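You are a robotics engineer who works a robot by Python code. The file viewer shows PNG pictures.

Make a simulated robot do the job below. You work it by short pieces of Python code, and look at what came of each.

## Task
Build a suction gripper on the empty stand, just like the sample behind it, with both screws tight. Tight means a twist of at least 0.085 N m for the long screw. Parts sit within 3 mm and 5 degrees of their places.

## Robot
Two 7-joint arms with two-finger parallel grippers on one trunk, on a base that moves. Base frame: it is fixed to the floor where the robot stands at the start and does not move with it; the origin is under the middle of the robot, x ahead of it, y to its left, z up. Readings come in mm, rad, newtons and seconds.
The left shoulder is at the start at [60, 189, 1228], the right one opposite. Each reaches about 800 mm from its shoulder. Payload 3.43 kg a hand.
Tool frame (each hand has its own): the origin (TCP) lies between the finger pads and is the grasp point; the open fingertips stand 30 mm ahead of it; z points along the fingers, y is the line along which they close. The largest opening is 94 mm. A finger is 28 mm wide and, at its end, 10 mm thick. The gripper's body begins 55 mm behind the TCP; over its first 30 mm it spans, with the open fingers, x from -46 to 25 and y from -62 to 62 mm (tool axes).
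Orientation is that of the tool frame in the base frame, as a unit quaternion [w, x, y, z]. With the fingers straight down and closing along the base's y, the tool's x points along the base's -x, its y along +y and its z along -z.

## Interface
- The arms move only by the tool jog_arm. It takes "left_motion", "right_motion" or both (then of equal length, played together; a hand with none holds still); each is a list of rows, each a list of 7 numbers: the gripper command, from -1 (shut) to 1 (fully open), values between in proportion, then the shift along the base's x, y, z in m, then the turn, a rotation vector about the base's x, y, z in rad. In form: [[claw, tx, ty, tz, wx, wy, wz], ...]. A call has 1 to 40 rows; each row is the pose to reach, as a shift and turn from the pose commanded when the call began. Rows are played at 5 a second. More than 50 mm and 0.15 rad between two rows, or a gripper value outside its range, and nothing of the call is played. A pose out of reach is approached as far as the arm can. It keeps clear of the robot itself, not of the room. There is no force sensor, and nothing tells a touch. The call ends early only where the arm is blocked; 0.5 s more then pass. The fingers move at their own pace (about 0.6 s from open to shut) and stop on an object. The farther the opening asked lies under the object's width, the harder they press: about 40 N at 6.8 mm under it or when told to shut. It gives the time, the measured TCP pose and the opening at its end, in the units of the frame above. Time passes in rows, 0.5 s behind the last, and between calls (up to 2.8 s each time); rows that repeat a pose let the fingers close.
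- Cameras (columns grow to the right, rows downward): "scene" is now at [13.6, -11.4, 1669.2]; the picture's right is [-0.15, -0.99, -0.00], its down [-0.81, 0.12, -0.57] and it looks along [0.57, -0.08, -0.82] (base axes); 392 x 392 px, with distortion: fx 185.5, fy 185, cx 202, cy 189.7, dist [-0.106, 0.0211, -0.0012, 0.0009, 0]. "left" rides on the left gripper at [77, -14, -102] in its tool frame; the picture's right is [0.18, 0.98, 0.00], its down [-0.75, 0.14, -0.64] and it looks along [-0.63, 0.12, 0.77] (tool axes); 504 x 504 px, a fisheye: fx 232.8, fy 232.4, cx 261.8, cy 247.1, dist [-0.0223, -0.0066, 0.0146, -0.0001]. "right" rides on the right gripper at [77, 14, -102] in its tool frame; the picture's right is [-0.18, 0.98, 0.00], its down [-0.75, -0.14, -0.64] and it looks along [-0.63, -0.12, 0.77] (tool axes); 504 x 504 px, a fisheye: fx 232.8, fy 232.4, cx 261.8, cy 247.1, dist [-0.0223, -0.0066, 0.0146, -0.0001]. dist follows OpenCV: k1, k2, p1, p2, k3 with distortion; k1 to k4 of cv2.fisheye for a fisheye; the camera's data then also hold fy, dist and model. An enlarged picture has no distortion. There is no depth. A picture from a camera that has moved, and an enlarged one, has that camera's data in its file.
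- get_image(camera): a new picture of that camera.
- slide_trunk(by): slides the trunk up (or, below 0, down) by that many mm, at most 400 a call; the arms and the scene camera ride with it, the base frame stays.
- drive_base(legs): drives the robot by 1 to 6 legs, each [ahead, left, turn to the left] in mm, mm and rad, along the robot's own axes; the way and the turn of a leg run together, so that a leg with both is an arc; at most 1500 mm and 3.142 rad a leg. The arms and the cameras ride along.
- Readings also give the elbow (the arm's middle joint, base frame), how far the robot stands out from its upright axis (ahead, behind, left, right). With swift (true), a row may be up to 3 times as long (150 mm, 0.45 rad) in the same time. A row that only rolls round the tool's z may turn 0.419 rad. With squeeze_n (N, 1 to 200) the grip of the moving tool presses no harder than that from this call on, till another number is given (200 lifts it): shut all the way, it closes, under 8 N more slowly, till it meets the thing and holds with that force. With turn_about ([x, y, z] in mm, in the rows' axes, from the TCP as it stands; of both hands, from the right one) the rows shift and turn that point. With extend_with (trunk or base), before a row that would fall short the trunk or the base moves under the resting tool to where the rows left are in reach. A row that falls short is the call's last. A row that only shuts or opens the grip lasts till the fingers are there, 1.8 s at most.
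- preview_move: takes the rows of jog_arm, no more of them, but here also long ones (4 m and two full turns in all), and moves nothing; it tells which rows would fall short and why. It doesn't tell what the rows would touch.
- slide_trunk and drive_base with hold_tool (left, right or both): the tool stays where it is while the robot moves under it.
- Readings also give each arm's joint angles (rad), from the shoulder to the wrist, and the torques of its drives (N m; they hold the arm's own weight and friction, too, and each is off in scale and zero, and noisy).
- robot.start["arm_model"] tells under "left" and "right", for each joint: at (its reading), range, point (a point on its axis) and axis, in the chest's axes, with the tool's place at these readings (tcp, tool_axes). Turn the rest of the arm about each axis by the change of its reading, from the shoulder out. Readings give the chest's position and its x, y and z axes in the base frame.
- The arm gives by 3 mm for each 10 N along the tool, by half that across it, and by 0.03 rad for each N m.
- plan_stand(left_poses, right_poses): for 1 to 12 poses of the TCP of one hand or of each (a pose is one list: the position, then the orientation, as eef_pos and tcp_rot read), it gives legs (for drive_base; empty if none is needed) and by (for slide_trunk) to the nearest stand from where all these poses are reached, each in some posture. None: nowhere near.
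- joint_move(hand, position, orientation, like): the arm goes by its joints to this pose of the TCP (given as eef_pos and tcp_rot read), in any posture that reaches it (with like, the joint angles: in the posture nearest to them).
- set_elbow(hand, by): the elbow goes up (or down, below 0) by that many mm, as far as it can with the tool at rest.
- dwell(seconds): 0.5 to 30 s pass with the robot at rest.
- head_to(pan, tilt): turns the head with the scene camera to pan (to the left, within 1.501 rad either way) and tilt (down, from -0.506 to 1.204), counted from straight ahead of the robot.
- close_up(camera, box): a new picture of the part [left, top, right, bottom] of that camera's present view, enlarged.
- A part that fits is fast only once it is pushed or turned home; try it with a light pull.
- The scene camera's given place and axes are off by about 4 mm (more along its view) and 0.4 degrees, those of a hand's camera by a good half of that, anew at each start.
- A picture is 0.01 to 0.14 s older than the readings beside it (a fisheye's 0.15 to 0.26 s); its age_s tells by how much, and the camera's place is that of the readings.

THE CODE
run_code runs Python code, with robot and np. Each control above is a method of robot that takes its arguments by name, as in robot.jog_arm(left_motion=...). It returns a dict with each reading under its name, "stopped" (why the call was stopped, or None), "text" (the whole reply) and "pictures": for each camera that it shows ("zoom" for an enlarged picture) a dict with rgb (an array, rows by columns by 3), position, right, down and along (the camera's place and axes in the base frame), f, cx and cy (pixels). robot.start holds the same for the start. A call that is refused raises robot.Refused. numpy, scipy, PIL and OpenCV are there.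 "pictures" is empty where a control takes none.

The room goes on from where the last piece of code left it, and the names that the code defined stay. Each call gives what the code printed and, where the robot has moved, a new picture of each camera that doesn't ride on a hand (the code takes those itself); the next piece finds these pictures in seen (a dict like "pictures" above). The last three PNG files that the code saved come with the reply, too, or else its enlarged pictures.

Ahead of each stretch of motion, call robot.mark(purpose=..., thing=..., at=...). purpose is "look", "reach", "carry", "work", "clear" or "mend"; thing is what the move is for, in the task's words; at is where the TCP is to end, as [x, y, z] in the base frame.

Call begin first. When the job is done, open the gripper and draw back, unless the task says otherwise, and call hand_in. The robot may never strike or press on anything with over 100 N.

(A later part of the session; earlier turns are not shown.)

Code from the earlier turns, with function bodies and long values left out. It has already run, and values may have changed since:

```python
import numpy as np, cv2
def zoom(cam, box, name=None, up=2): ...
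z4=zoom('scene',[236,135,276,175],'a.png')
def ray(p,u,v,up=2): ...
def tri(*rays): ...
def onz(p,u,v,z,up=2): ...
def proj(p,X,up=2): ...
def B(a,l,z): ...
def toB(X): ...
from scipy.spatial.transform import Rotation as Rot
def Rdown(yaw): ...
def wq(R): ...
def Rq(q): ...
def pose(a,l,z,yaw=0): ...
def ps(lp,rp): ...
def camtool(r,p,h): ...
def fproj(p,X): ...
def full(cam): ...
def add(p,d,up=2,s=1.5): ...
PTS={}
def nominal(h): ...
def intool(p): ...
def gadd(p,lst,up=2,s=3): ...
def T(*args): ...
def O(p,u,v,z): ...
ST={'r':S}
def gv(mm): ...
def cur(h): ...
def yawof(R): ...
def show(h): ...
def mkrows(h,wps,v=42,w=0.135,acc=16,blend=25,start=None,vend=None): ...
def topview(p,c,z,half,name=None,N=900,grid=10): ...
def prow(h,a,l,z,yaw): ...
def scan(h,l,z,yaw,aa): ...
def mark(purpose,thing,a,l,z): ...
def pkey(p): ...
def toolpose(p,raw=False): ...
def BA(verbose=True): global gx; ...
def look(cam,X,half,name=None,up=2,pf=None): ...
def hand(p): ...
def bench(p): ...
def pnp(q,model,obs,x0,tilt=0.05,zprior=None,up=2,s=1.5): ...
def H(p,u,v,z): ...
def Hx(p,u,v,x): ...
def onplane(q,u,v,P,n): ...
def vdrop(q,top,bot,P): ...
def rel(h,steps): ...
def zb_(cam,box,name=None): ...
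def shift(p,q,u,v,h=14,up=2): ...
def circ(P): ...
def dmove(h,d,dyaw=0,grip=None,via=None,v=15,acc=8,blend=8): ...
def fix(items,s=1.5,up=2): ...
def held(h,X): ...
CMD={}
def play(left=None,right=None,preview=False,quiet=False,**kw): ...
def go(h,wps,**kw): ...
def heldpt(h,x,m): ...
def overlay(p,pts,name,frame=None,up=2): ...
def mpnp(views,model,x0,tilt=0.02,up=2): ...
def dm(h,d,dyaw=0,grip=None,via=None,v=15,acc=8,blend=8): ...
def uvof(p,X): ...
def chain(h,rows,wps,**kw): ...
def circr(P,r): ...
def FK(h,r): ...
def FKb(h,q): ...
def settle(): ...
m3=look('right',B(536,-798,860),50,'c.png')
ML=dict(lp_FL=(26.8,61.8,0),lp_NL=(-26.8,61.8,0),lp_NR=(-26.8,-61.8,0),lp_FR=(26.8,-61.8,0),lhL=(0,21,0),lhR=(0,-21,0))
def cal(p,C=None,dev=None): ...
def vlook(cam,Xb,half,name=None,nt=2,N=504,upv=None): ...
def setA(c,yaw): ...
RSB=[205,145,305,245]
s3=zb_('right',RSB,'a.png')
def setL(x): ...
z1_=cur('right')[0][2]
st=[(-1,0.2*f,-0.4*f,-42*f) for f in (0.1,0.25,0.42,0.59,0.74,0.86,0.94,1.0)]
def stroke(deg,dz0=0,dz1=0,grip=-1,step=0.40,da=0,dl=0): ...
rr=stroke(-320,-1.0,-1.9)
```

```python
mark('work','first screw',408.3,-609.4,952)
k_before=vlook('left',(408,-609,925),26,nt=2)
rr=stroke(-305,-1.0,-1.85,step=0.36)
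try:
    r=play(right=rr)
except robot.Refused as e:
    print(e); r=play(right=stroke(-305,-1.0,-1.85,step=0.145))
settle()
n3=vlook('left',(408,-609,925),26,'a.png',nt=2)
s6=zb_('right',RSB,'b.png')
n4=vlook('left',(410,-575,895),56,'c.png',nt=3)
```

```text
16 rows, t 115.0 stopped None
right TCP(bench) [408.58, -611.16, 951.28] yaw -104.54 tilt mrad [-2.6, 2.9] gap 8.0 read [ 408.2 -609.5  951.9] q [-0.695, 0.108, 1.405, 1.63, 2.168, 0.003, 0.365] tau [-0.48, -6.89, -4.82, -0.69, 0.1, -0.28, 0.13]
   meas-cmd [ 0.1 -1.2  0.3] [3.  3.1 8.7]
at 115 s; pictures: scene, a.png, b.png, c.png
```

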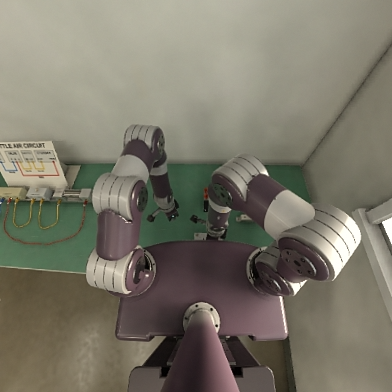

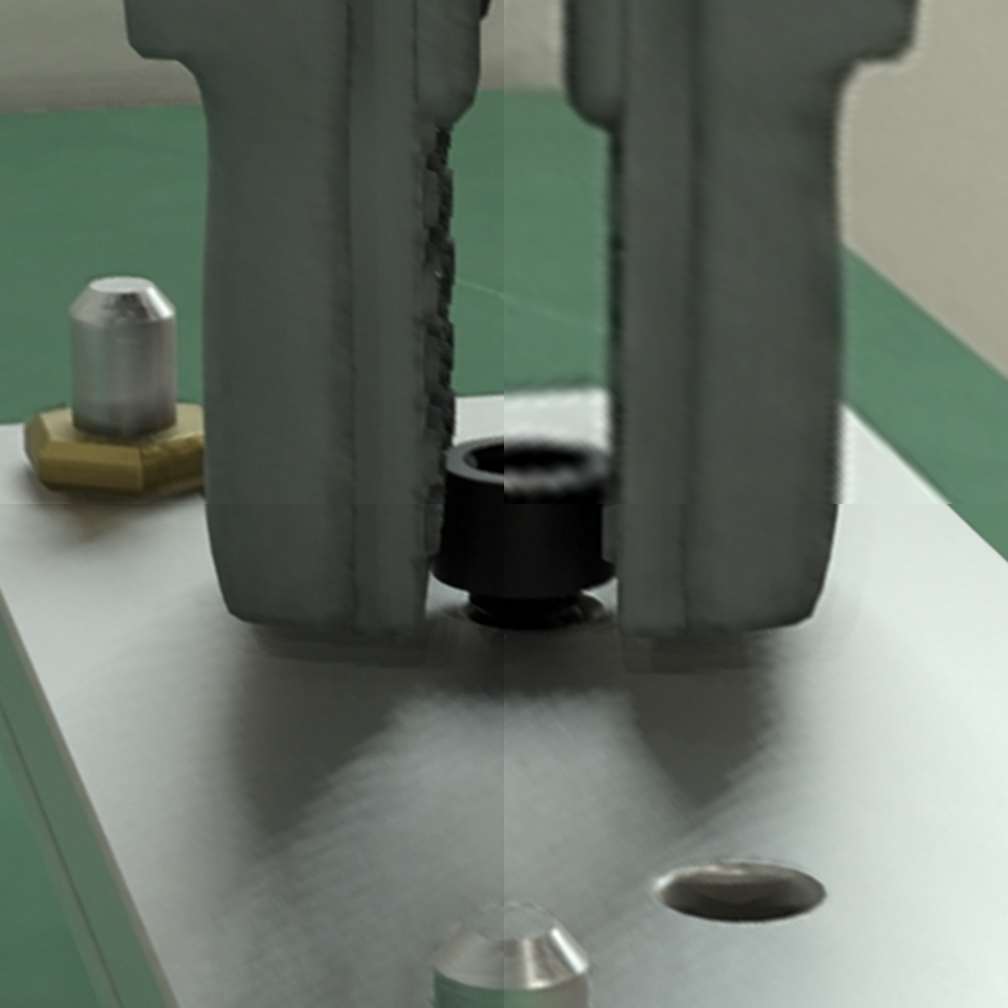

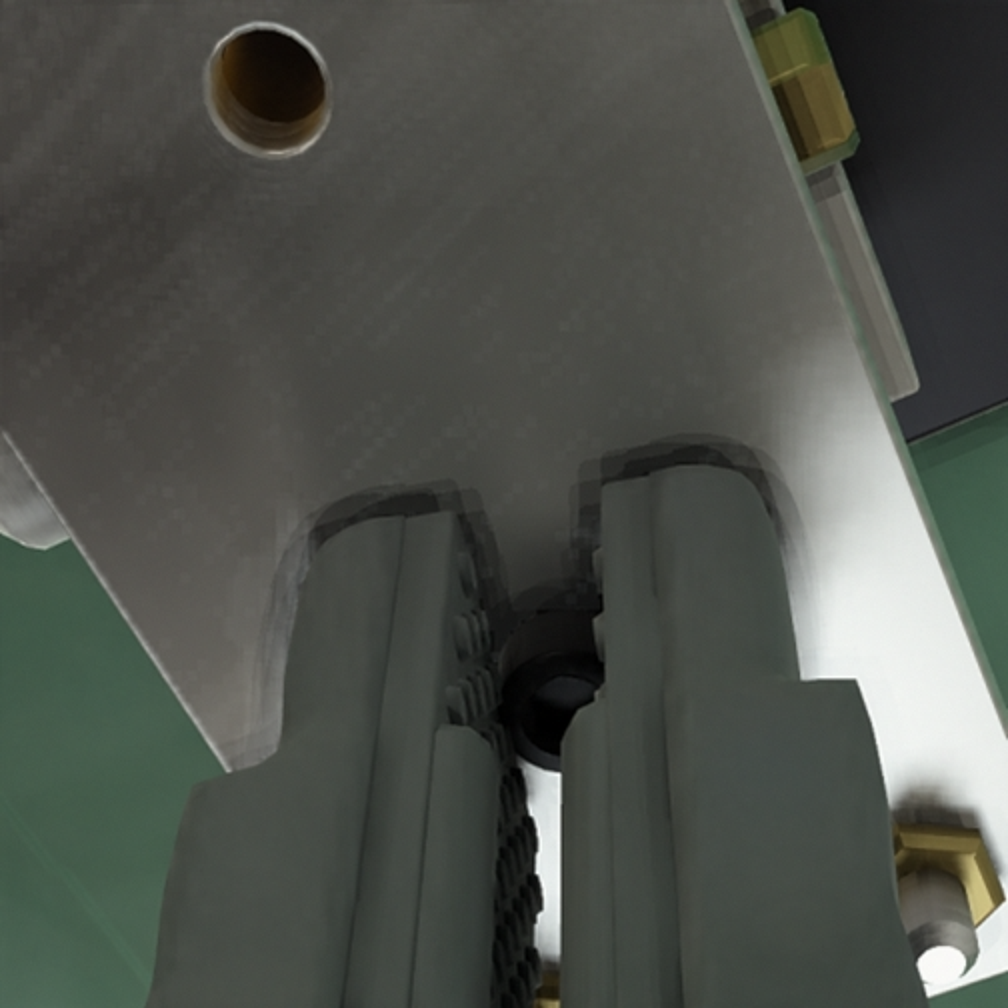

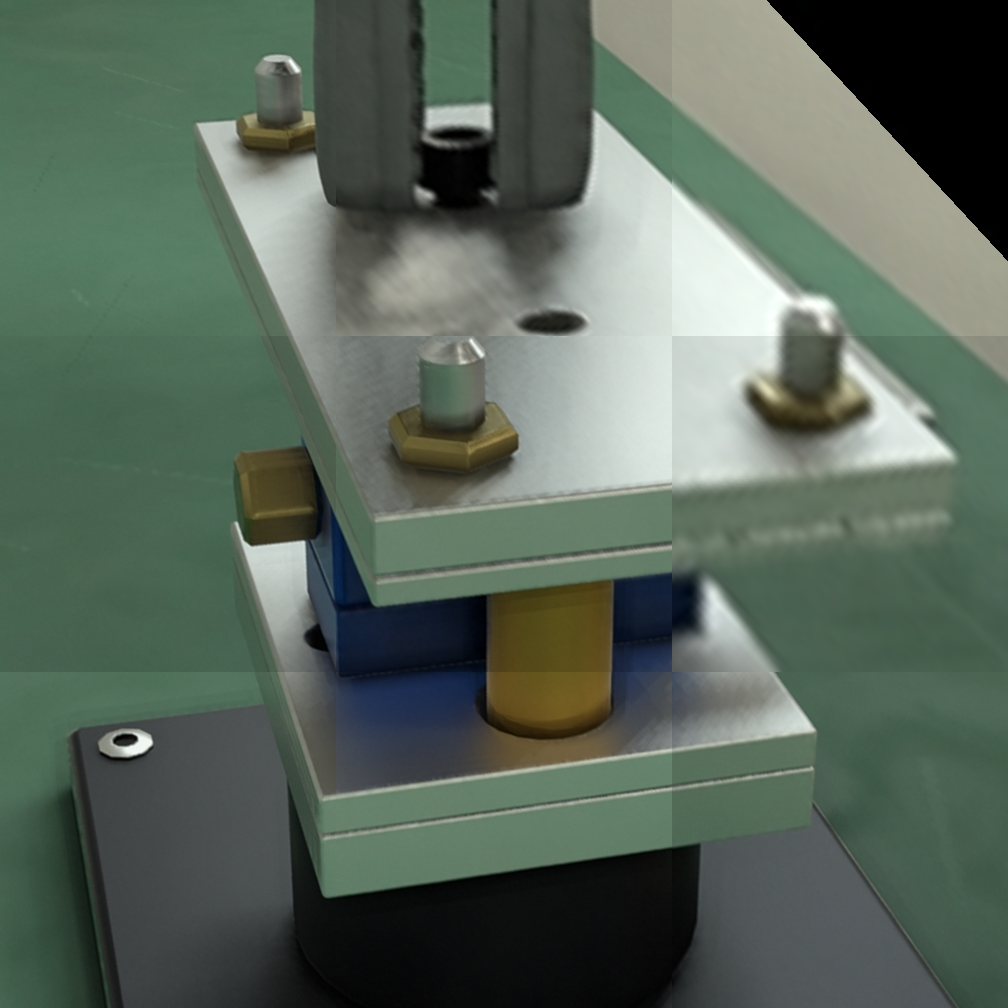

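```python
rr=stroke(-180,-0.6,-1.2,step=0.36)
play(right=rr,preview=True)
r=play(right=rr); settle()
n5=vlook('left',(408,-609,925),26,'a.png',nt=3)
s7=zb_('right',RSB,'b.png')
```

```text
10 rows; every row is in reach
10 rows, t 117.8 stopped None
right TCP(bench) [409.22, -609.46, 951.4] yaw 74.88 tilt mrad [6.0, -2.9] gap 8.0 read [ 406.7 -611.1  950. ] q [-0.7, 0.075, 1.449, 1.599, 2.882, -0.017, 2.808] tau [-1.17, -5.73, -5.28, -1.19, -0.01, 0.02, 0.11]
   meas-cmd [0.7 0.8 1.5] [-2.3 -5.7 -3.6]
at 118 s; pictures: scene, a.png, b.png
```

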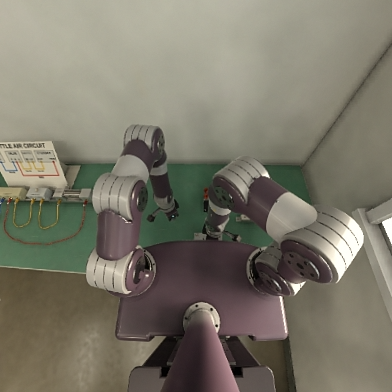

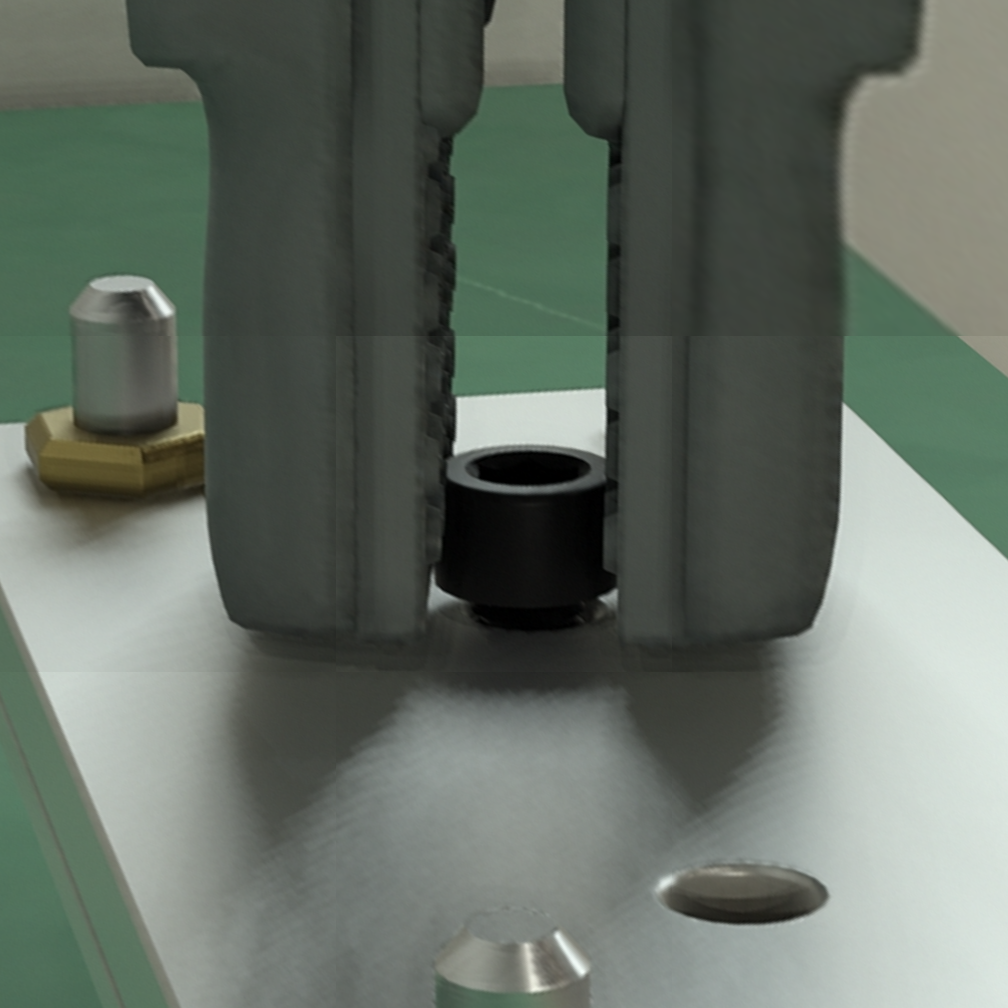

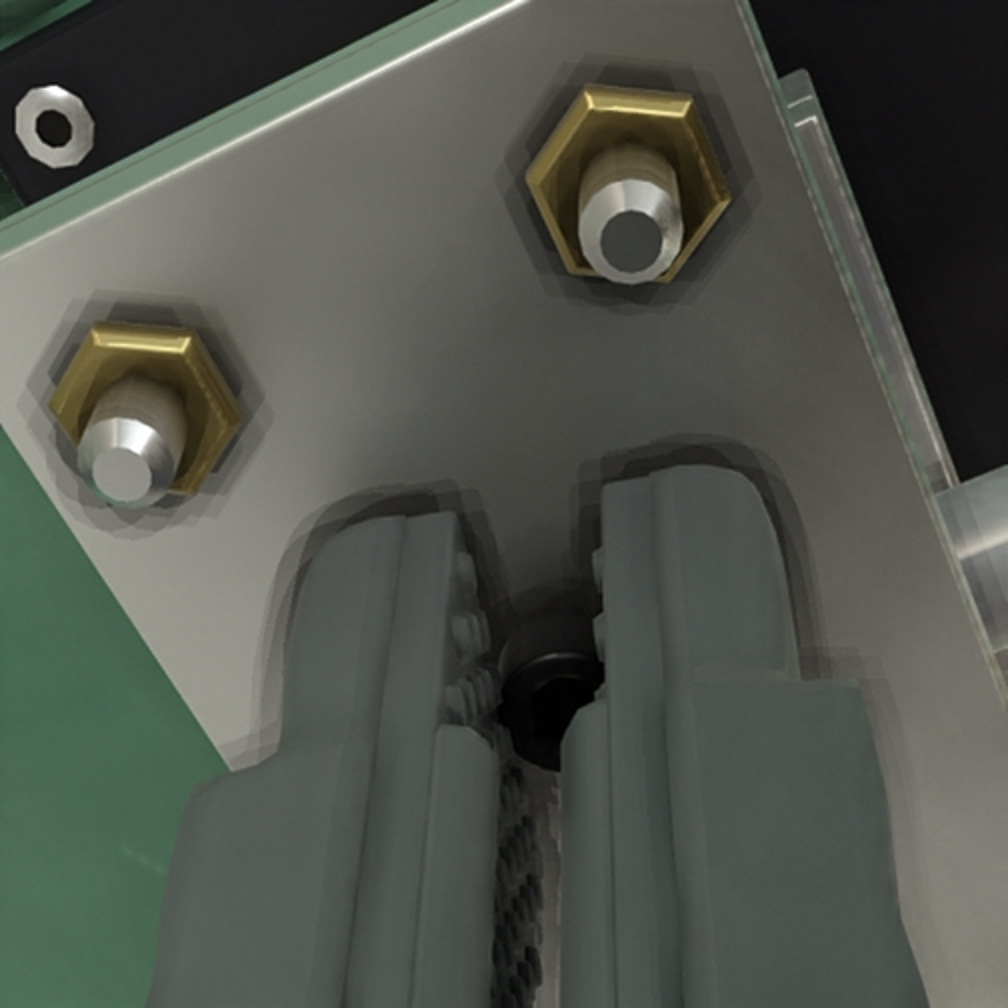

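```python
mark('reach','second screw',539.2,-821.3,905)
CMD['right']=(B(408.4,-609.9,949.3),CMD['right'][1])
rr=rel('right',[(gv(7),0,0,1.2),(gv(17),0,0,1.5)])
rr=chain('right',rr,[((408.4,-609.9,970),80,None,10),((440,-665,972),200,None),((480,-730,970),320,None),((520,-790,962),440,gv(26)),((539.2,-821.3,945),560,None),((539.2,-821.3,922),565,None,12)],blend=12,acc=14,w=0.33)
print(len(rr)); play(right=rr,preview=True)
try:
    r=play(right=rr); settle()
    s1=look('right',B(539.2,-821.3,868),26,'a.png')
    n6=vlook('left',(408,-609,925),26,'b.png',nt=3)
except robot.Refused as e: print(e)
```

```text
34
34 rows; right hand would fall short: row 15, 16, 17, 18, 19, 20, 21 (row 15: joint 5, 7 at its end (1 is at the shoulder); short by 5.0 mm and 2.321 rad; another posture of the arm reaches the last pose; with extend_with the robot looks for a place from which the rows are in reach)
row 6 steps farther than a row can; nothing moved
at 118 s; pictures: scene
```

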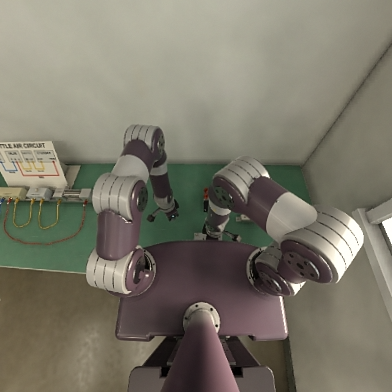

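```python
def unwrap(rows):
    out=[];prev=0
    for x in rows:
        R=Rot.from_rotvec(x[4:]); m=R.as_matrix(); a=np.arctan2(m[1,0]-m[0,1],m[0,0]+m[1,1])
        a+=2*np.pi*round((prev-a)/(2*np.pi)); prev=a
        out.append(x[:4]+[0.,0.,float(a)])
    return out
rr=unwrap(rr)
print(np.round(np.array(rr)*[1,1e3,1e3,1e3,1,1,57.3],1)[::3].tolist())
r=play(right=rr,preview=True)
if 'every row' in r['text']:
    r=play(right=rr,swift=True); settle()
    s1=look('right',B(539.2,-821.3,868),26,'a.png')
    n6=vlook('left',(408,-609,925),26,'b.png',nt=3)
```

```text
[[-0.9, 0.0, 0.0, 1.2, 0.0, 0.0, 0.0], [-0.6, 0.2, -0.2, 16.5, 0.0, 0.0, 4.2], [-0.6, 15.1, -11.0, 21.3, 0.0, 0.0, 40.2], [-0.6, 39.0, -28.3, 22.2, 0.0, 0.0, 96.0], [-0.6, 65.6, -47.0, 22.3, 0.0, 0.0, 151.9], [-0.6, 94.9, -66.9, 21.3, 0.0, 0.0, 207.8], [-0.6, 124.0, -86.2, 19.5, 0.0, 0.0, 263.6], [-0.5, 152.4, -104.0, 15.7, 0.0, 0.0, 319.5], [-0.4, 178.2, -120.4, 11.2, 0.0, 0.0, 375.3], [-0.4, 192.3, -130.0, 3.3, 0.0, 0.0, 431.2], [-0.4, 204.7, -138.5, -3.7, 0.0, 0.0, 480.3], [-0.4, 205.9, -139.3, -27.3, 0.0, 0.0, 490.0]]
Traceback (most recent call last):
  File "code95", line 11, in <module>
    r=play(right=rr,preview=True)
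  File "code45", line 10, in play
    r=_play(left=left,right=right,preview=preview,quiet=quiet,**kw)
  File "code19", line 62, in play
    r=robot.preview_move(**a); print(n,'rows;',r['text']); return r
Refused: 7.200313536929593 is not a number from -6.98132 to 6.98132
at 118 s; pictures: none, as the robot has not moved
```

```python
rr=rel('right',[(gv(7),0,0,1.2),(gv(17),0,0,1.5)])
rr=unwrap(chain('right',rr,[((408.4,-609.9,970),80,None,10),((440,-665,972),180,None),((480,-730,970),280,None),((520,-790,962),380,gv(26)),((539.2,-821.3,945),460,None),((539.2,-821.3,922),465,None,12)],blend=12,acc=14,w=0.30))
r=play(right=rr,preview=True)
if 'every row' in r['text']:
    r=play(right=rr,swift=True); settle()
    s1=look('right',B(539.2,-821.3,868),26,'a.png')
    n6=vlook('left',(408,-609,925),26,'b.png',nt=3)
```

```text
31 rows; every row is in reach
31 rows, t 125.4 stopped None
right TCP(bench) [539.16, -820.91, 923.31] yaw 105.04 tilt mrad [-3.9, -2.8] gap 25.6 read [ 539.  -823.1  923.1] q [0.26, 0.716, 0.73, 1.696, -0.836, 0.003, -1.243] tau [-0.78, -10.94, -5.92, -1.0, -0.02, -0.15, 0.12]
   meas-cmd [-0.   0.4  1.3] [-2.6  6.   0.6]
at 126 s; pictures: scene, a.png, b.png
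```

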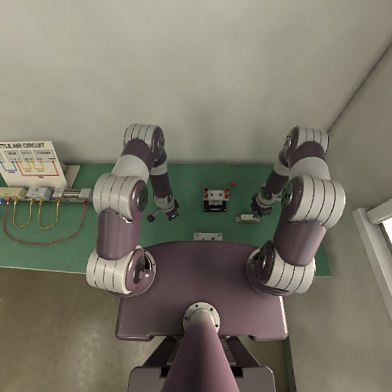

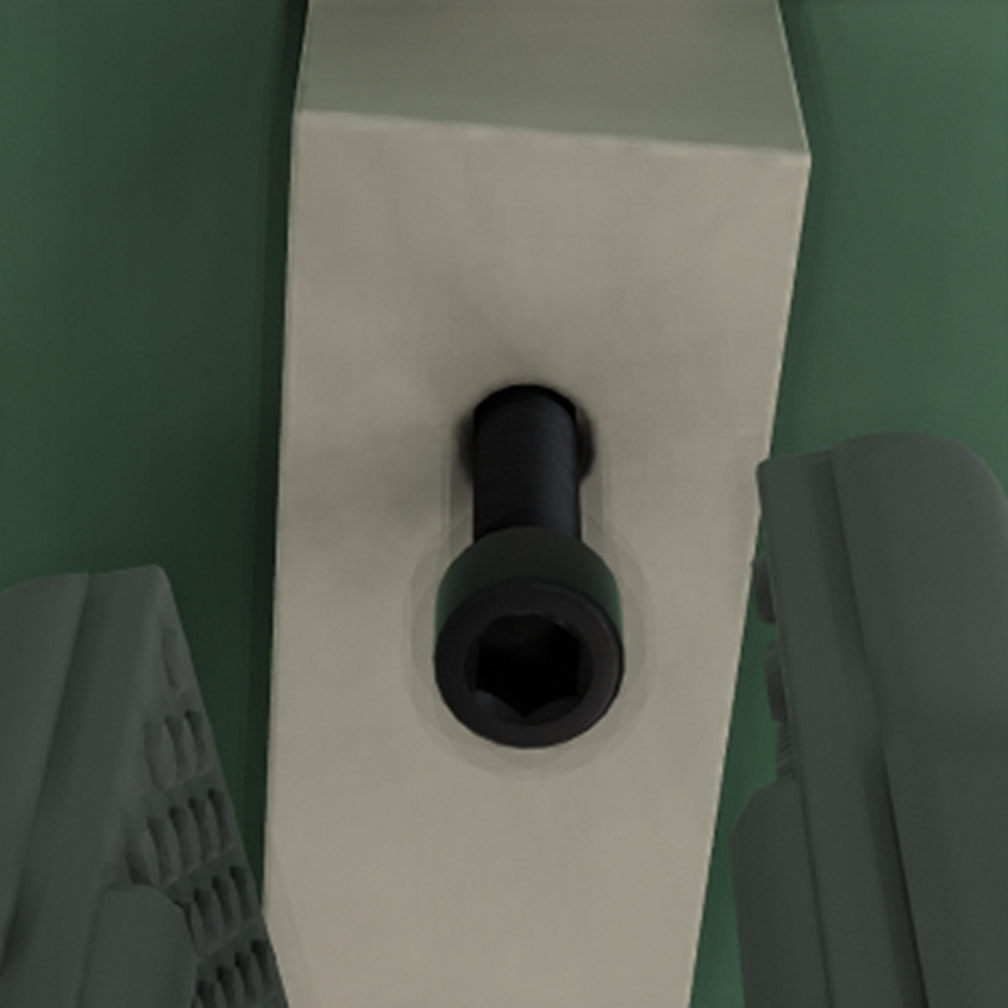

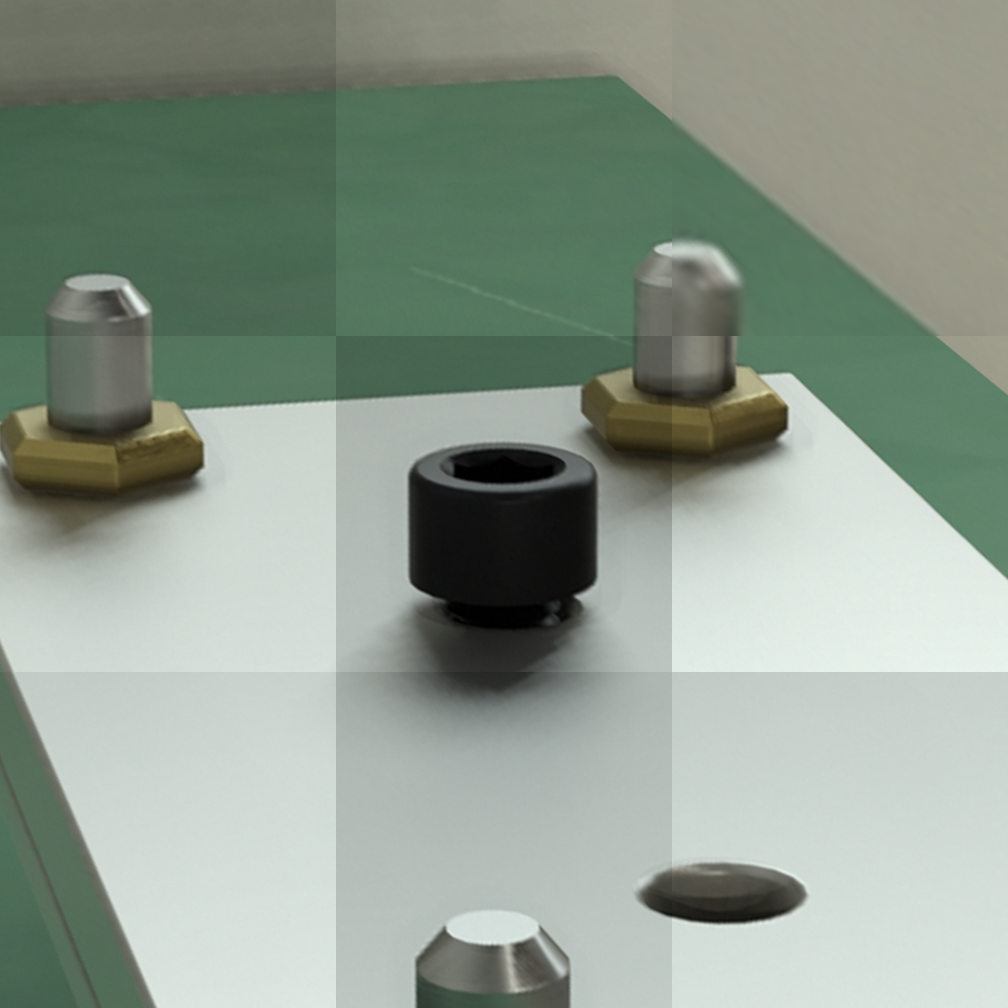

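```python
print(T((s1,529,668),(m3,291,657),(z4,528,251)), toB(cur('right')[0]))
for z in (-43,-44,-45): print(z,H(s1,529,668,z),circ([H(s1,u,v,z-6) for u,v in [(437,598),(459,553),(528,526),(598,553),(621,598)]]),'hole',circ([H(s1,u,v,z-26.5) for u,v in [(462,448),(478,404),(527,383),(577,404),(594,448)]]))
c=H(s1,529,668,-44.2); d=Rot.from_euler('z',np.radians(105)).apply([c[0]-0.2,c[1],0]); print(d)
rr=dm('right',(d[0],d[1],-44.2+25.2),0,grip=gv(17),v=10,acc=6); rr[0][0]=gv(24)
rr+=[[gv(13)]+rr[-1][1:],[-1.0]+rr[-1][1:]]
r=play(right=rr); settle()
s2=zb_('right',RSB,'a.png')
```

```text
(array([ 538. , -820.4,  880.4]), [0.4, 0.54, 0.31]) [ 539.2 -820.9  923.3]
-43 [  1.4   0.7 -43. ] [1.31, 0.68, 4.9, 0.02] hole [1.54, 0.63, 3.81, 0.01]
-44 [  1.9   0.6 -44. ] [1.82, 0.59, 4.93, 0.02] hole [1.99, 0.55, 3.84, 0.01]
-45 [  2.4   0.5 -45. ] [2.34, 0.49, 4.97, 0.03] hole [2.45, 0.47, 3.86, 0.01]
[-1.   1.6  0. ]
6 rows, t 128.6 stopped None
right TCP(bench) [538.24, -819.58, 904.3] yaw 105.06 tilt mrad [-1.7, 1.1] gap 8.6 read [ 538.6 -818.8  903. ] q [0.255, 0.724, 0.834, 1.585, -0.836, -0.002, -1.239] tau [-1.55, -10.73, -5.34, -0.98, 0.17, -0.16, 0.13]
   meas-cmd [0. 0. 1.] [1.9 2.3 0.9]
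at 129 s; pictures: scene, a.png
```

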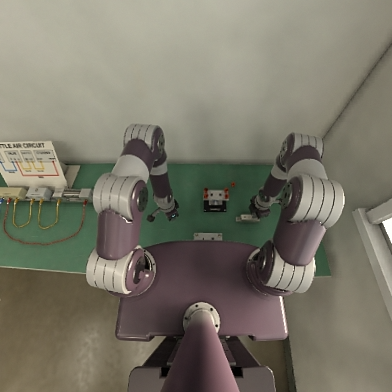

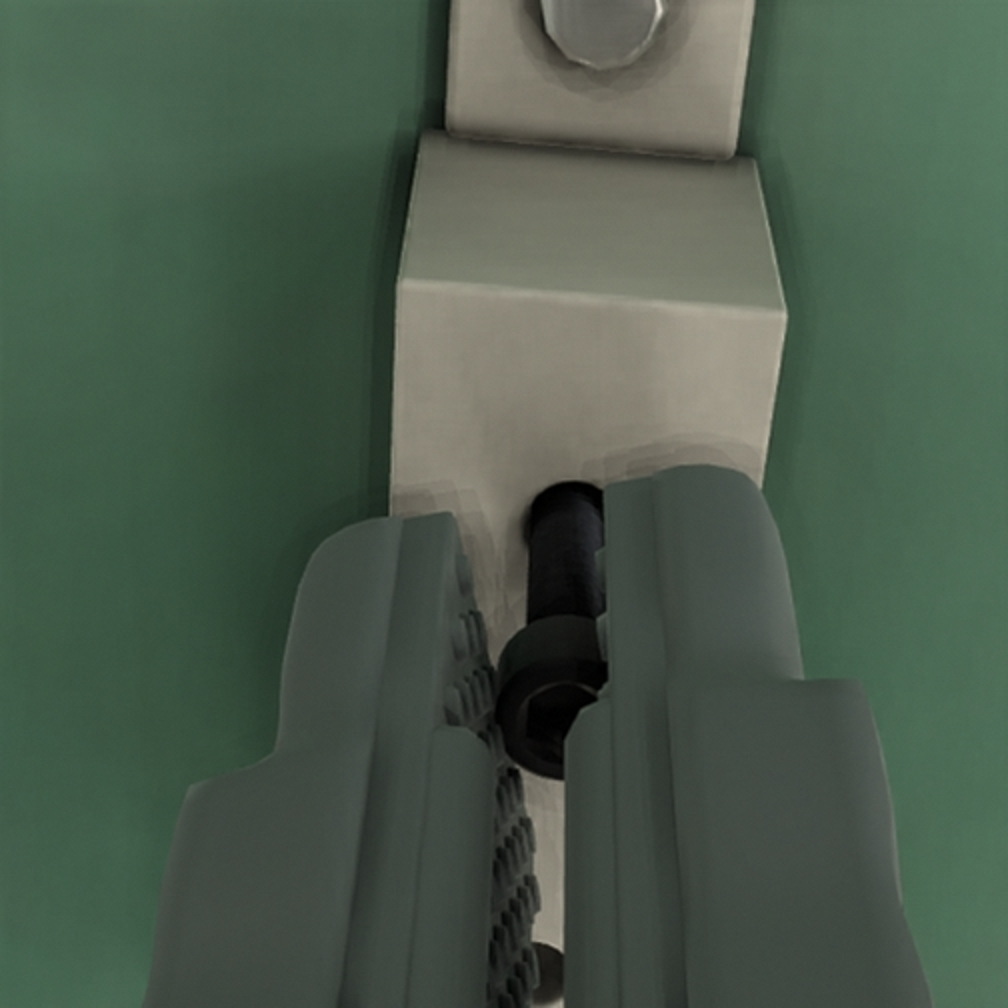

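```python
mark('carry','second screw',408.2,-567.4,953)
p=toB(CMD['right'][0])
rr=unwrap(go('right',[((p[0],p[1],965),None,None,13),((480,-690,1025),190,None),((412,-572,1025),254,None,30),((408.2,-567.4,1008),255,None,8)],blend=18,acc=10,w=0.142))
r=play(right=rr,preview=True)
if 'every row' in r['text']:
    r=play(right=rr); settle()
    s3=zb_('right',RSB,'a.png')
    s4=look('right',B(408,-580,915),72,'b.png')
    n1=vlook('left',(408,-575,940),44,'c.png',nt=4)
```

```text
32 rows; every row is in reach
32 rows, t 136.3 stopped None
right TCP(bench) [407.02, -567.34, 1007.5] yaw -105.23 tilt mrad [-4.0, 0.5] gap 8.6 read [ 408.2 -566.3 1007.2] q [-0.833, 0.319, 0.796, 2.028, -1.627, -0.003, -1.974] tau [-0.82, -9.27, -5.64, -1.02, 0.04, -0.11, 0.07]
   meas-cmd [-1.2  0.1 -0.5] [ 0.2  4.2 -3.9]
at 137 s; pictures: scene, a.png, b.png, c.png
```

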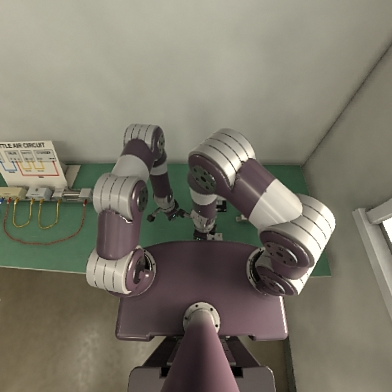

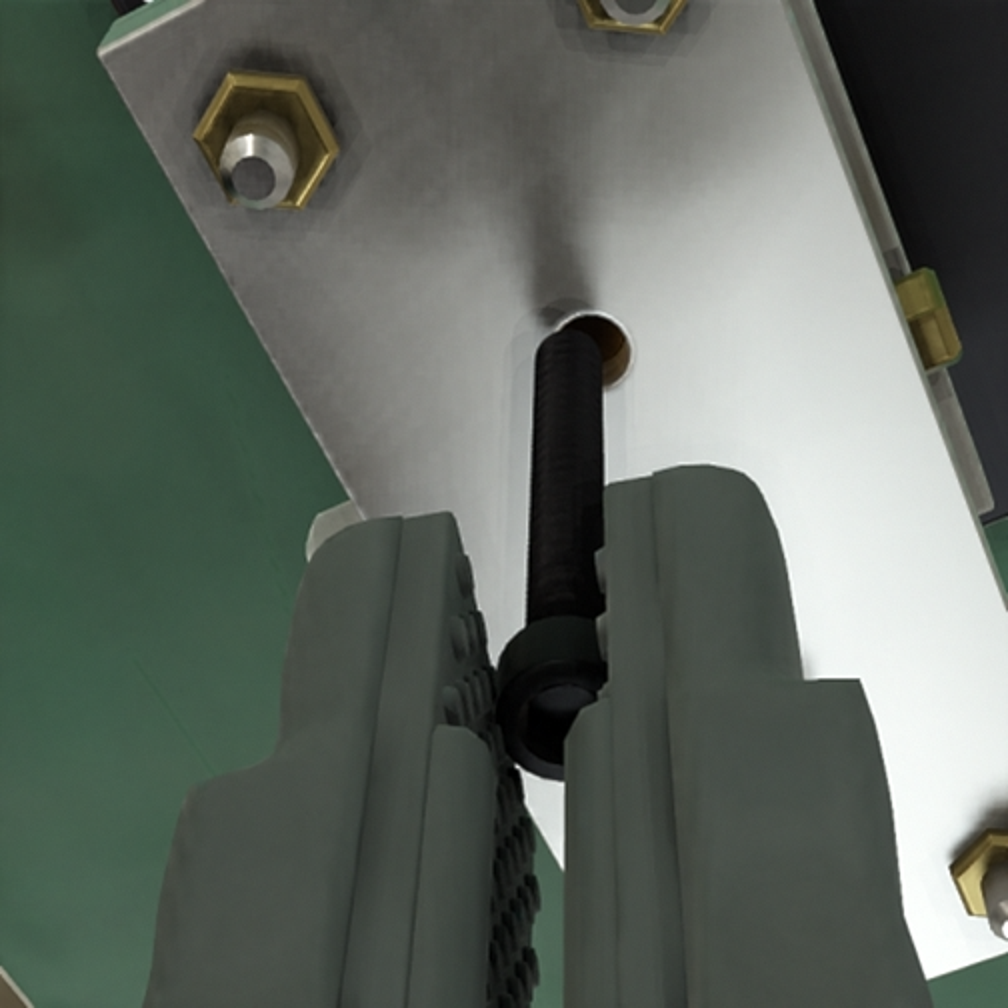

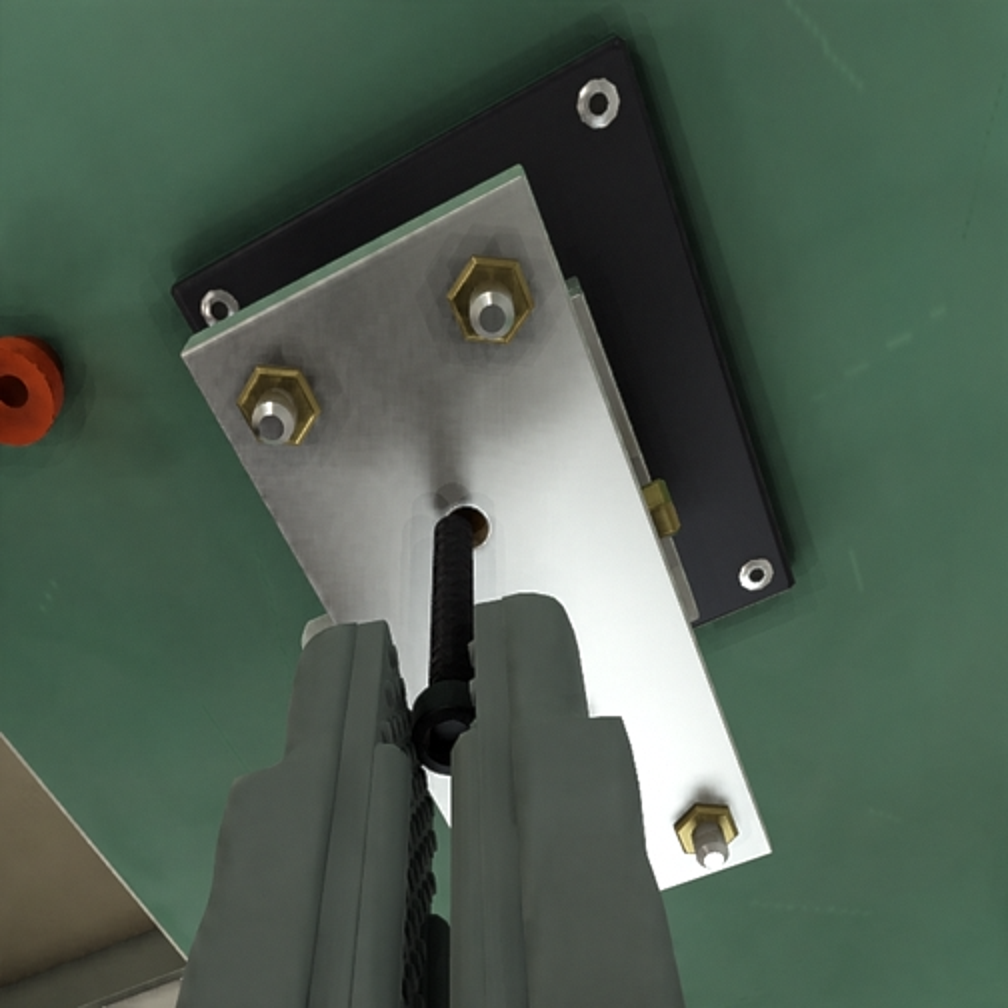

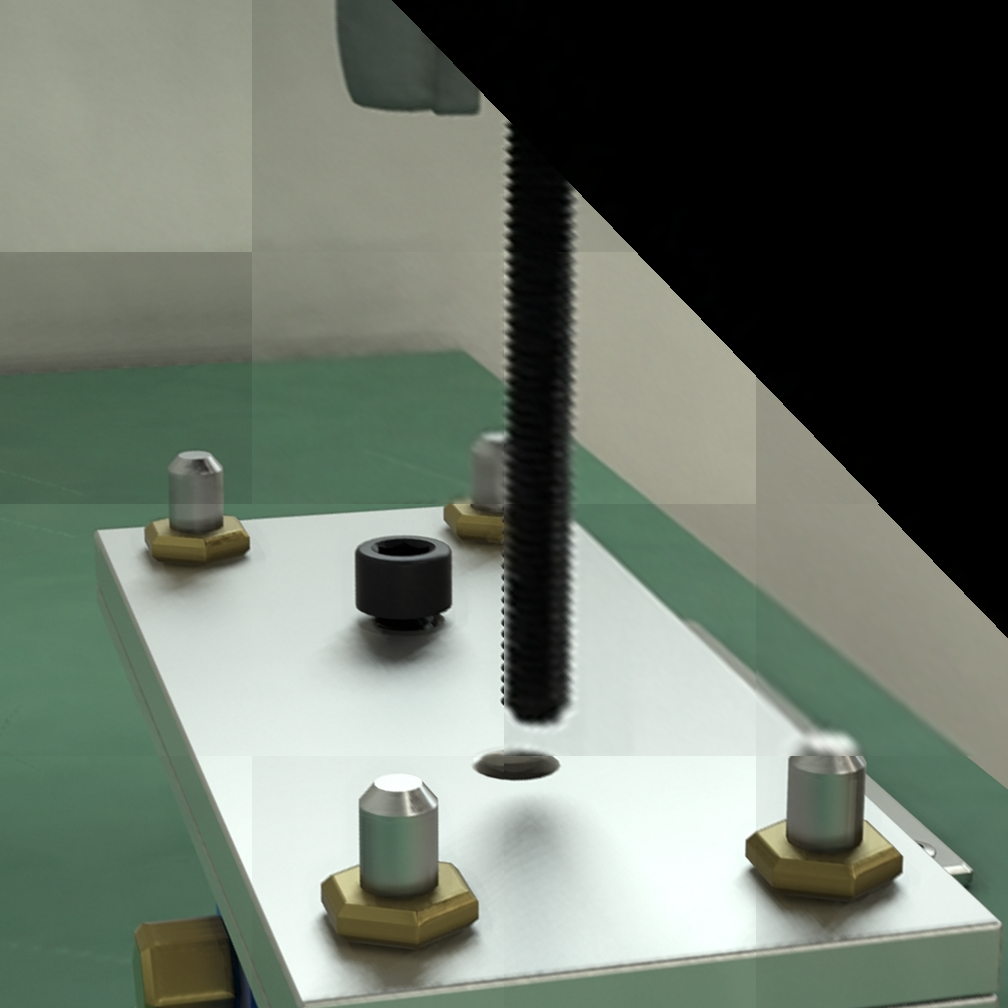

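```python
fix([(s4,dict(FL=(598,103),NL=(218,309),FR=(756,574)))],s=1.5)
xp=pnp(bench(s4),ML,dict(lp_FL=(524,174),lp_FR=(772,852),lp_NL=(182,354),nFL=(493,320),nNL=(271,428),nFR=(714,860)),(408,-588,919),tilt=0.003,zprior=(919.2,0.2))
setL(xp)
fix([(n1,dict(Llp_FR=(95,530),LlhL=(516,764),LnFL=(398,782),LnFR=(195,456),Llp_FL=(301,1001),Llp_NL=(999,925)))],s=1.5)
print('hole',circ([O(s3,u,v,919.2) for u,v in [(555,330),(590,311),(622,322),(635,352),(625,380),(605,391)]]),toB(PTS['LlhL']),O(n1,516,764,919.2))
for z in (923.5,924.5): print('tip',z,circr([O(s3,u,v,z) for u,v in [(535,360),(545,338),(568,327),(592,338),(602,360)]],2.9))
print('tip stereo',T((s3,568,359),(n1,537,707)))
print('tcp',toB(cur('right')[0]))
for z in (-30.5,-31.5): print(z,circr([H(s3,u,v,z) for u,v in [(498,672),(510,643),(530,624),(560,615),(593,622)]],4.9))
```

```text
fix [-0.04, 0.87, -0.34, 0.51, 0.0, 0.06] sd [0.31, 0.31, 0.54] res px [-0.9, -1.1, 1.2, -0.0, -0.3, 0.4]
pos [408.53, -588.69, 919.22] rx,ry,yaw deg [0.06, -0.03, -0.93] sd [0.11, 0.11, 0.18] [0.15, 0.17, 0.1] rms px 0.8
fix [-0.03, 0.37, 0.9, -0.01, 1.24, -0.13] sd [0.18, 0.33, 0.24] res px [1.1, 0.8, -0.4, 0.4, -0.9, 1.1, -0.0, 0.5, -1.5, 1.3, 2.0, -3.9]
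hole [408.9, -567.7, 3.93, 0.05] [ 408.9 -567.7  919.2] [ 408.8 -567.8  919.2]
tip 923.5 [407.49, -565.74, 0.07]
tip 924.5 [407.67, -565.38, 0.06]
tip stereo (array([ 407.8, -565. ,  925.3]), [0.02, 0.02])
tcp [ 407.4 -566.5 1007.2]
-30.5 [0.26, -0.01, 0.08]
-31.5 [0.8, -0.14, 0.08]
at 137 s; pictures: none, as the robot has not moved
```

```python
r=play(right=rel('right',[(-1,0.6,-1.2,-0.7),(-1,1.15,-2.4,-1.8)])); settle()
s3b=zb_('right',RSB,'a.png')
n1=vlook('left',(408,-570,925),22,'c.png',nt=4)
```

```text
2 rows, t 137.5 stopped None
right TCP(bench) [408.27, -568.96, 1004.1] yaw -105.24 tilt mrad [-4.2, 2.0] gap 8.6 read [ 408.4 -570.1 1005. ] q [-0.82, 0.305, 0.822, 2.014, -1.634, -0.003, -1.979] tau [-0.83, -8.99, -5.61, -1.03, 0.09, -0.04, 0.11]
   meas-cmd [-0.8  0.8 -2. ] [ 1.6  3.3 -3.2]
at 138 s; pictures: scene, a.png, c.png
```

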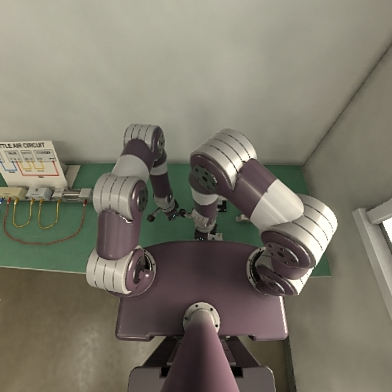

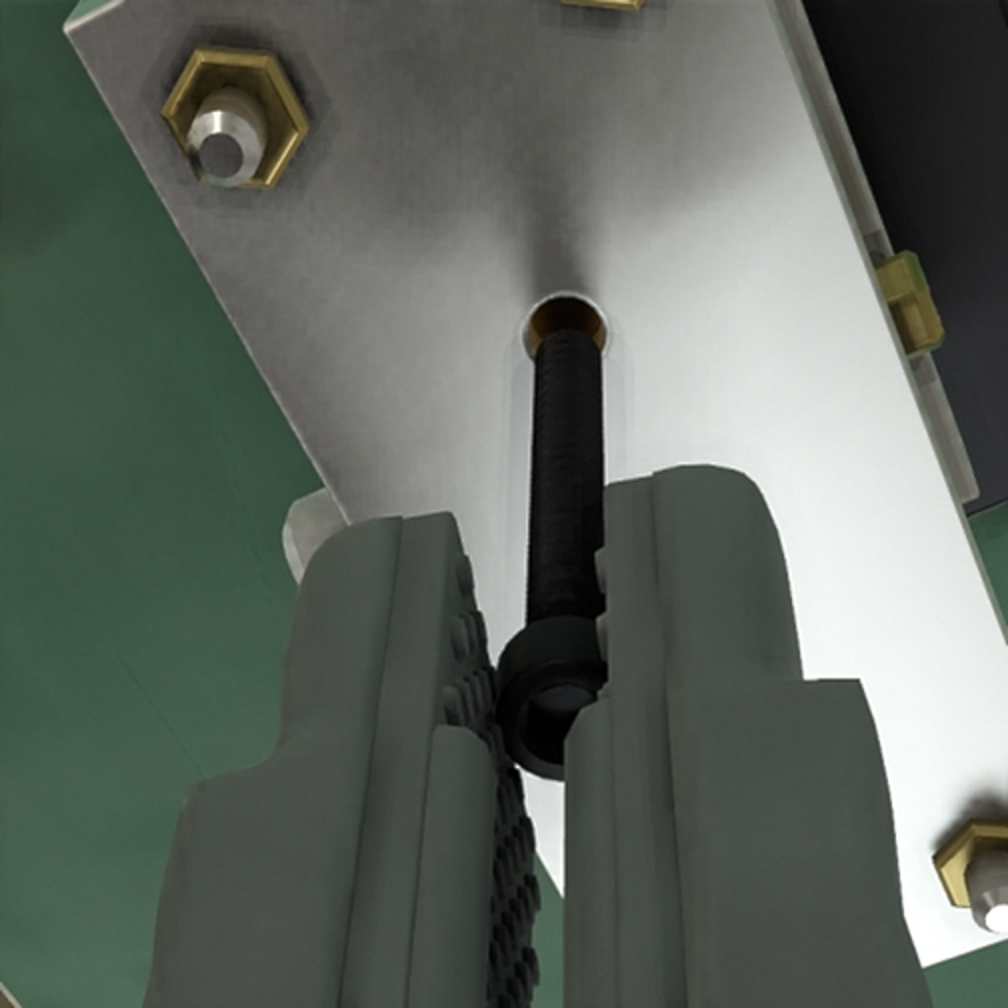

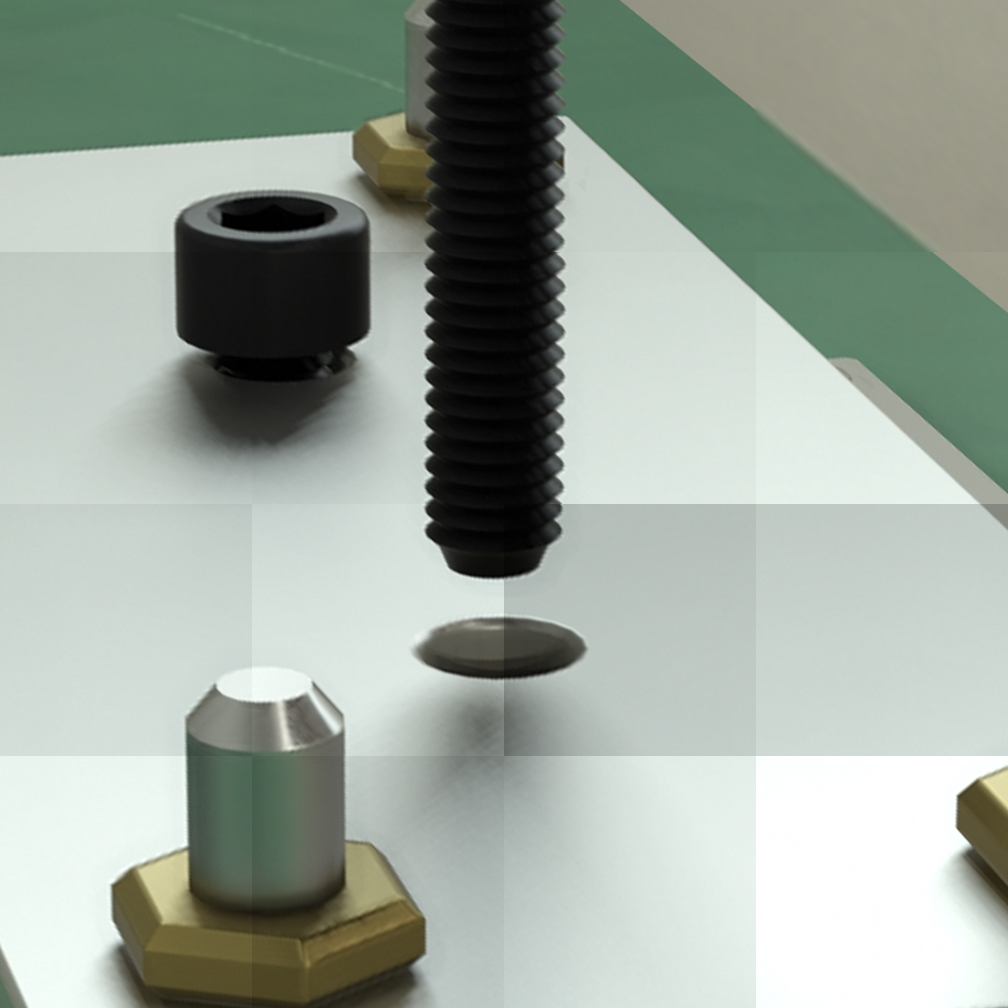

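```python
z0=ST['r']['right_eef_pos'][2]
r=play(right=rel('right',[(-1,-0.2,0,-2),(-1,-0.2,0,-5),(-1,-0.2,0.1,-9),(-1,-0.15,0.3,-13)]))
z1_=r['right_eef_pos'][2]; print(z0-z1_)
if z0-z1_>10.8 and r['right_joint torques'][1]<-7.3:
    st=[(-1,0.3*f,1.1*f,-42.3*f) for f in (0.1,0.25,0.42,0.59,0.74,0.86,0.94,1.0)]
    r=play(right=rel('right',st))
settle()
n7=vlook('left',(408,-570,925),22,'a.png',nt=4)
s5=zb_('right',RSB,'b.png')
```

```text
4 rows, t 139.2 stopped None
right TCP(bench) [409.95, -569.14, 993.4] yaw -105.23 tilt mrad [-2.8, 2.7] gap 8.6 read [ 409.9 -569.1  991.4] q [-0.819, 0.295, 0.918, 1.929, -1.634, -0.003, -1.981] tau [-1.38, -7.99, -6.36, -1.1, 0.16, -0.04, 0.19]
   meas-cmd [1.2 0.1 0.8] [ 1.9  1.1 -2.3]
13.600000000000023
8 rows, t 141.0 stopped None
right TCP(bench) [409.46, -567.57, 951.34] yaw -105.28 tilt mrad [-4.6, 1.7] gap 8.6 read [ 410.4 -569.3  950.7] q [-0.82, 0.293, 1.178, 1.669, -1.634, -0.003, -1.979] tau [-1.01, -7.48, -5.12, -0.47, 0.02, -0.23, 0.08]
   meas-cmd [0.1 0.6 0.9] [ 0.4  2.7 -2.5]
at 141 s; pictures: scene, a.png, b.png
```

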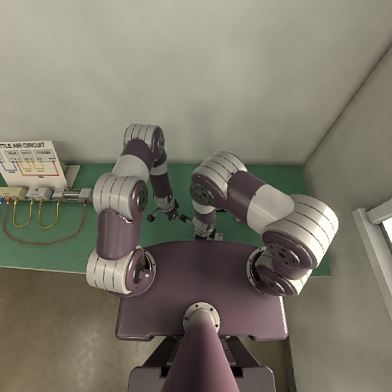

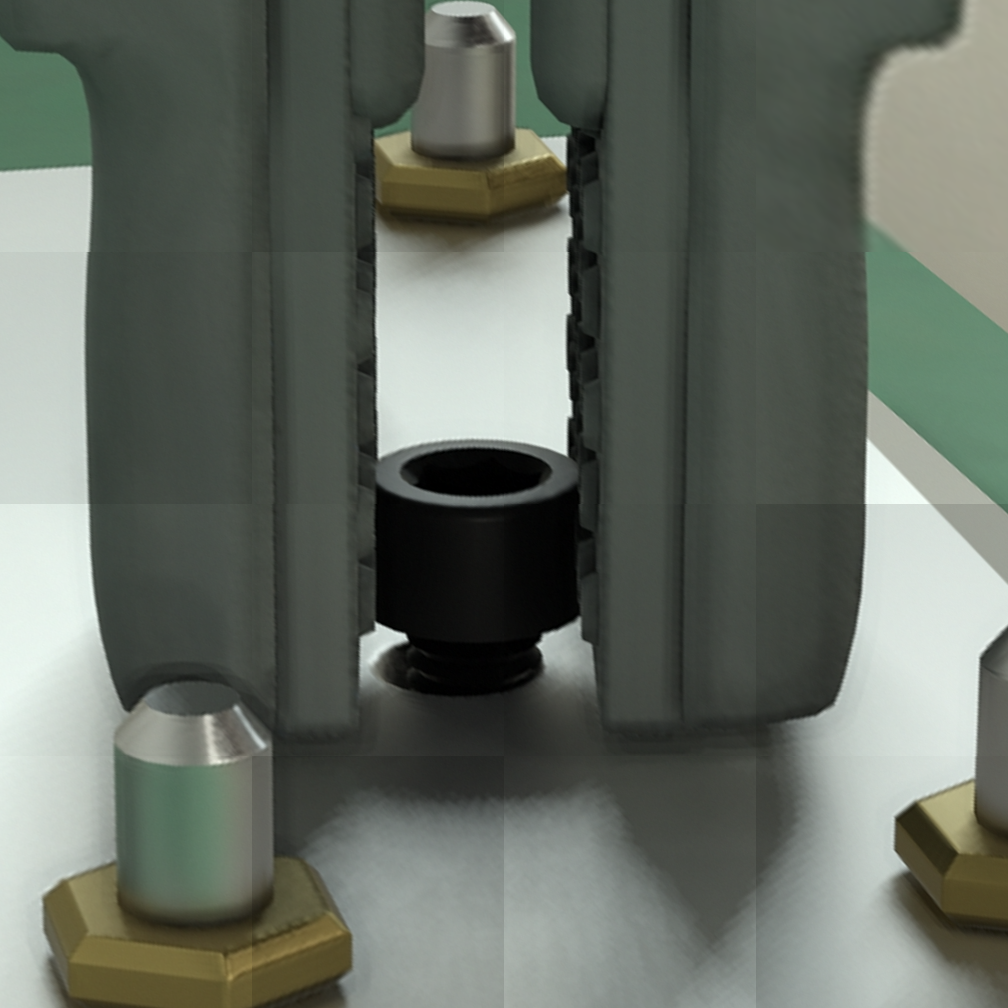

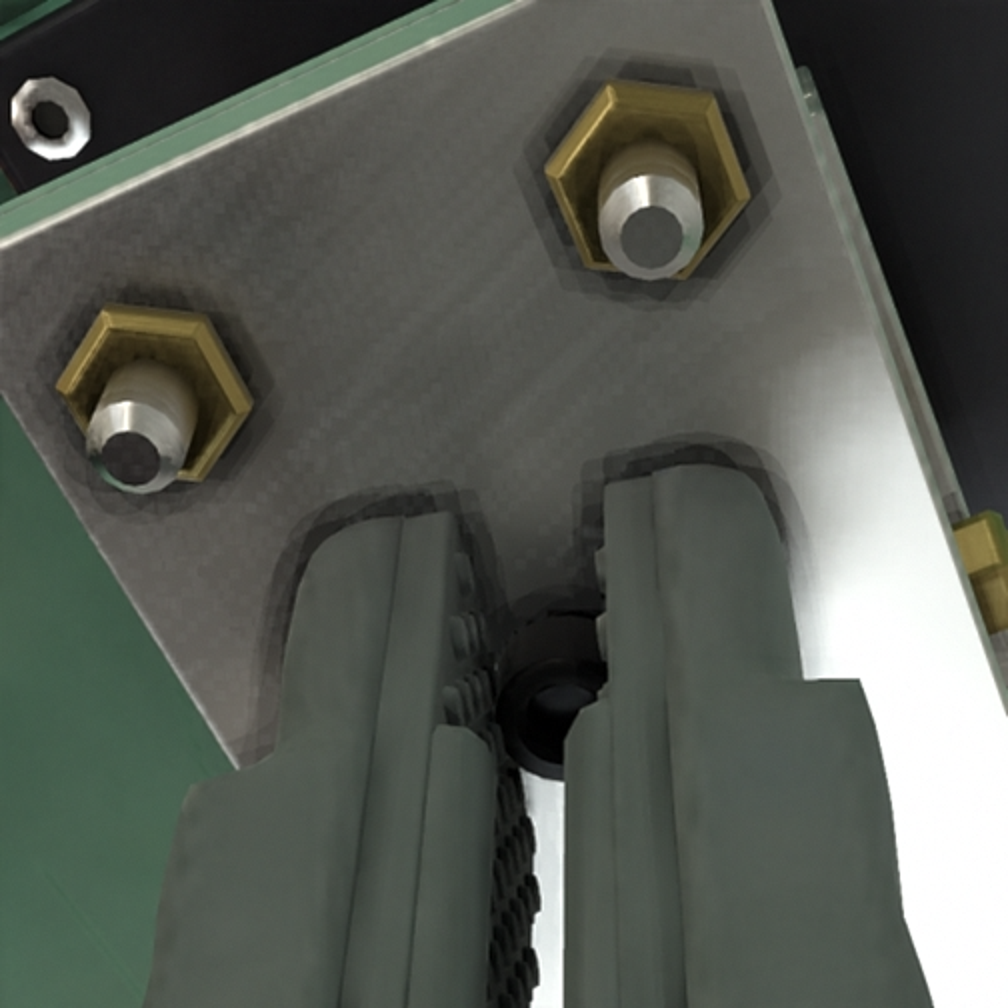

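```python
n4=vlook('left',(410,-575,895),56,'a.png',nt=4)
s4=look('right',B(408,-565,900),80,'b.png')
```

```text
at 141 s; pictures: a.png, b.png
```

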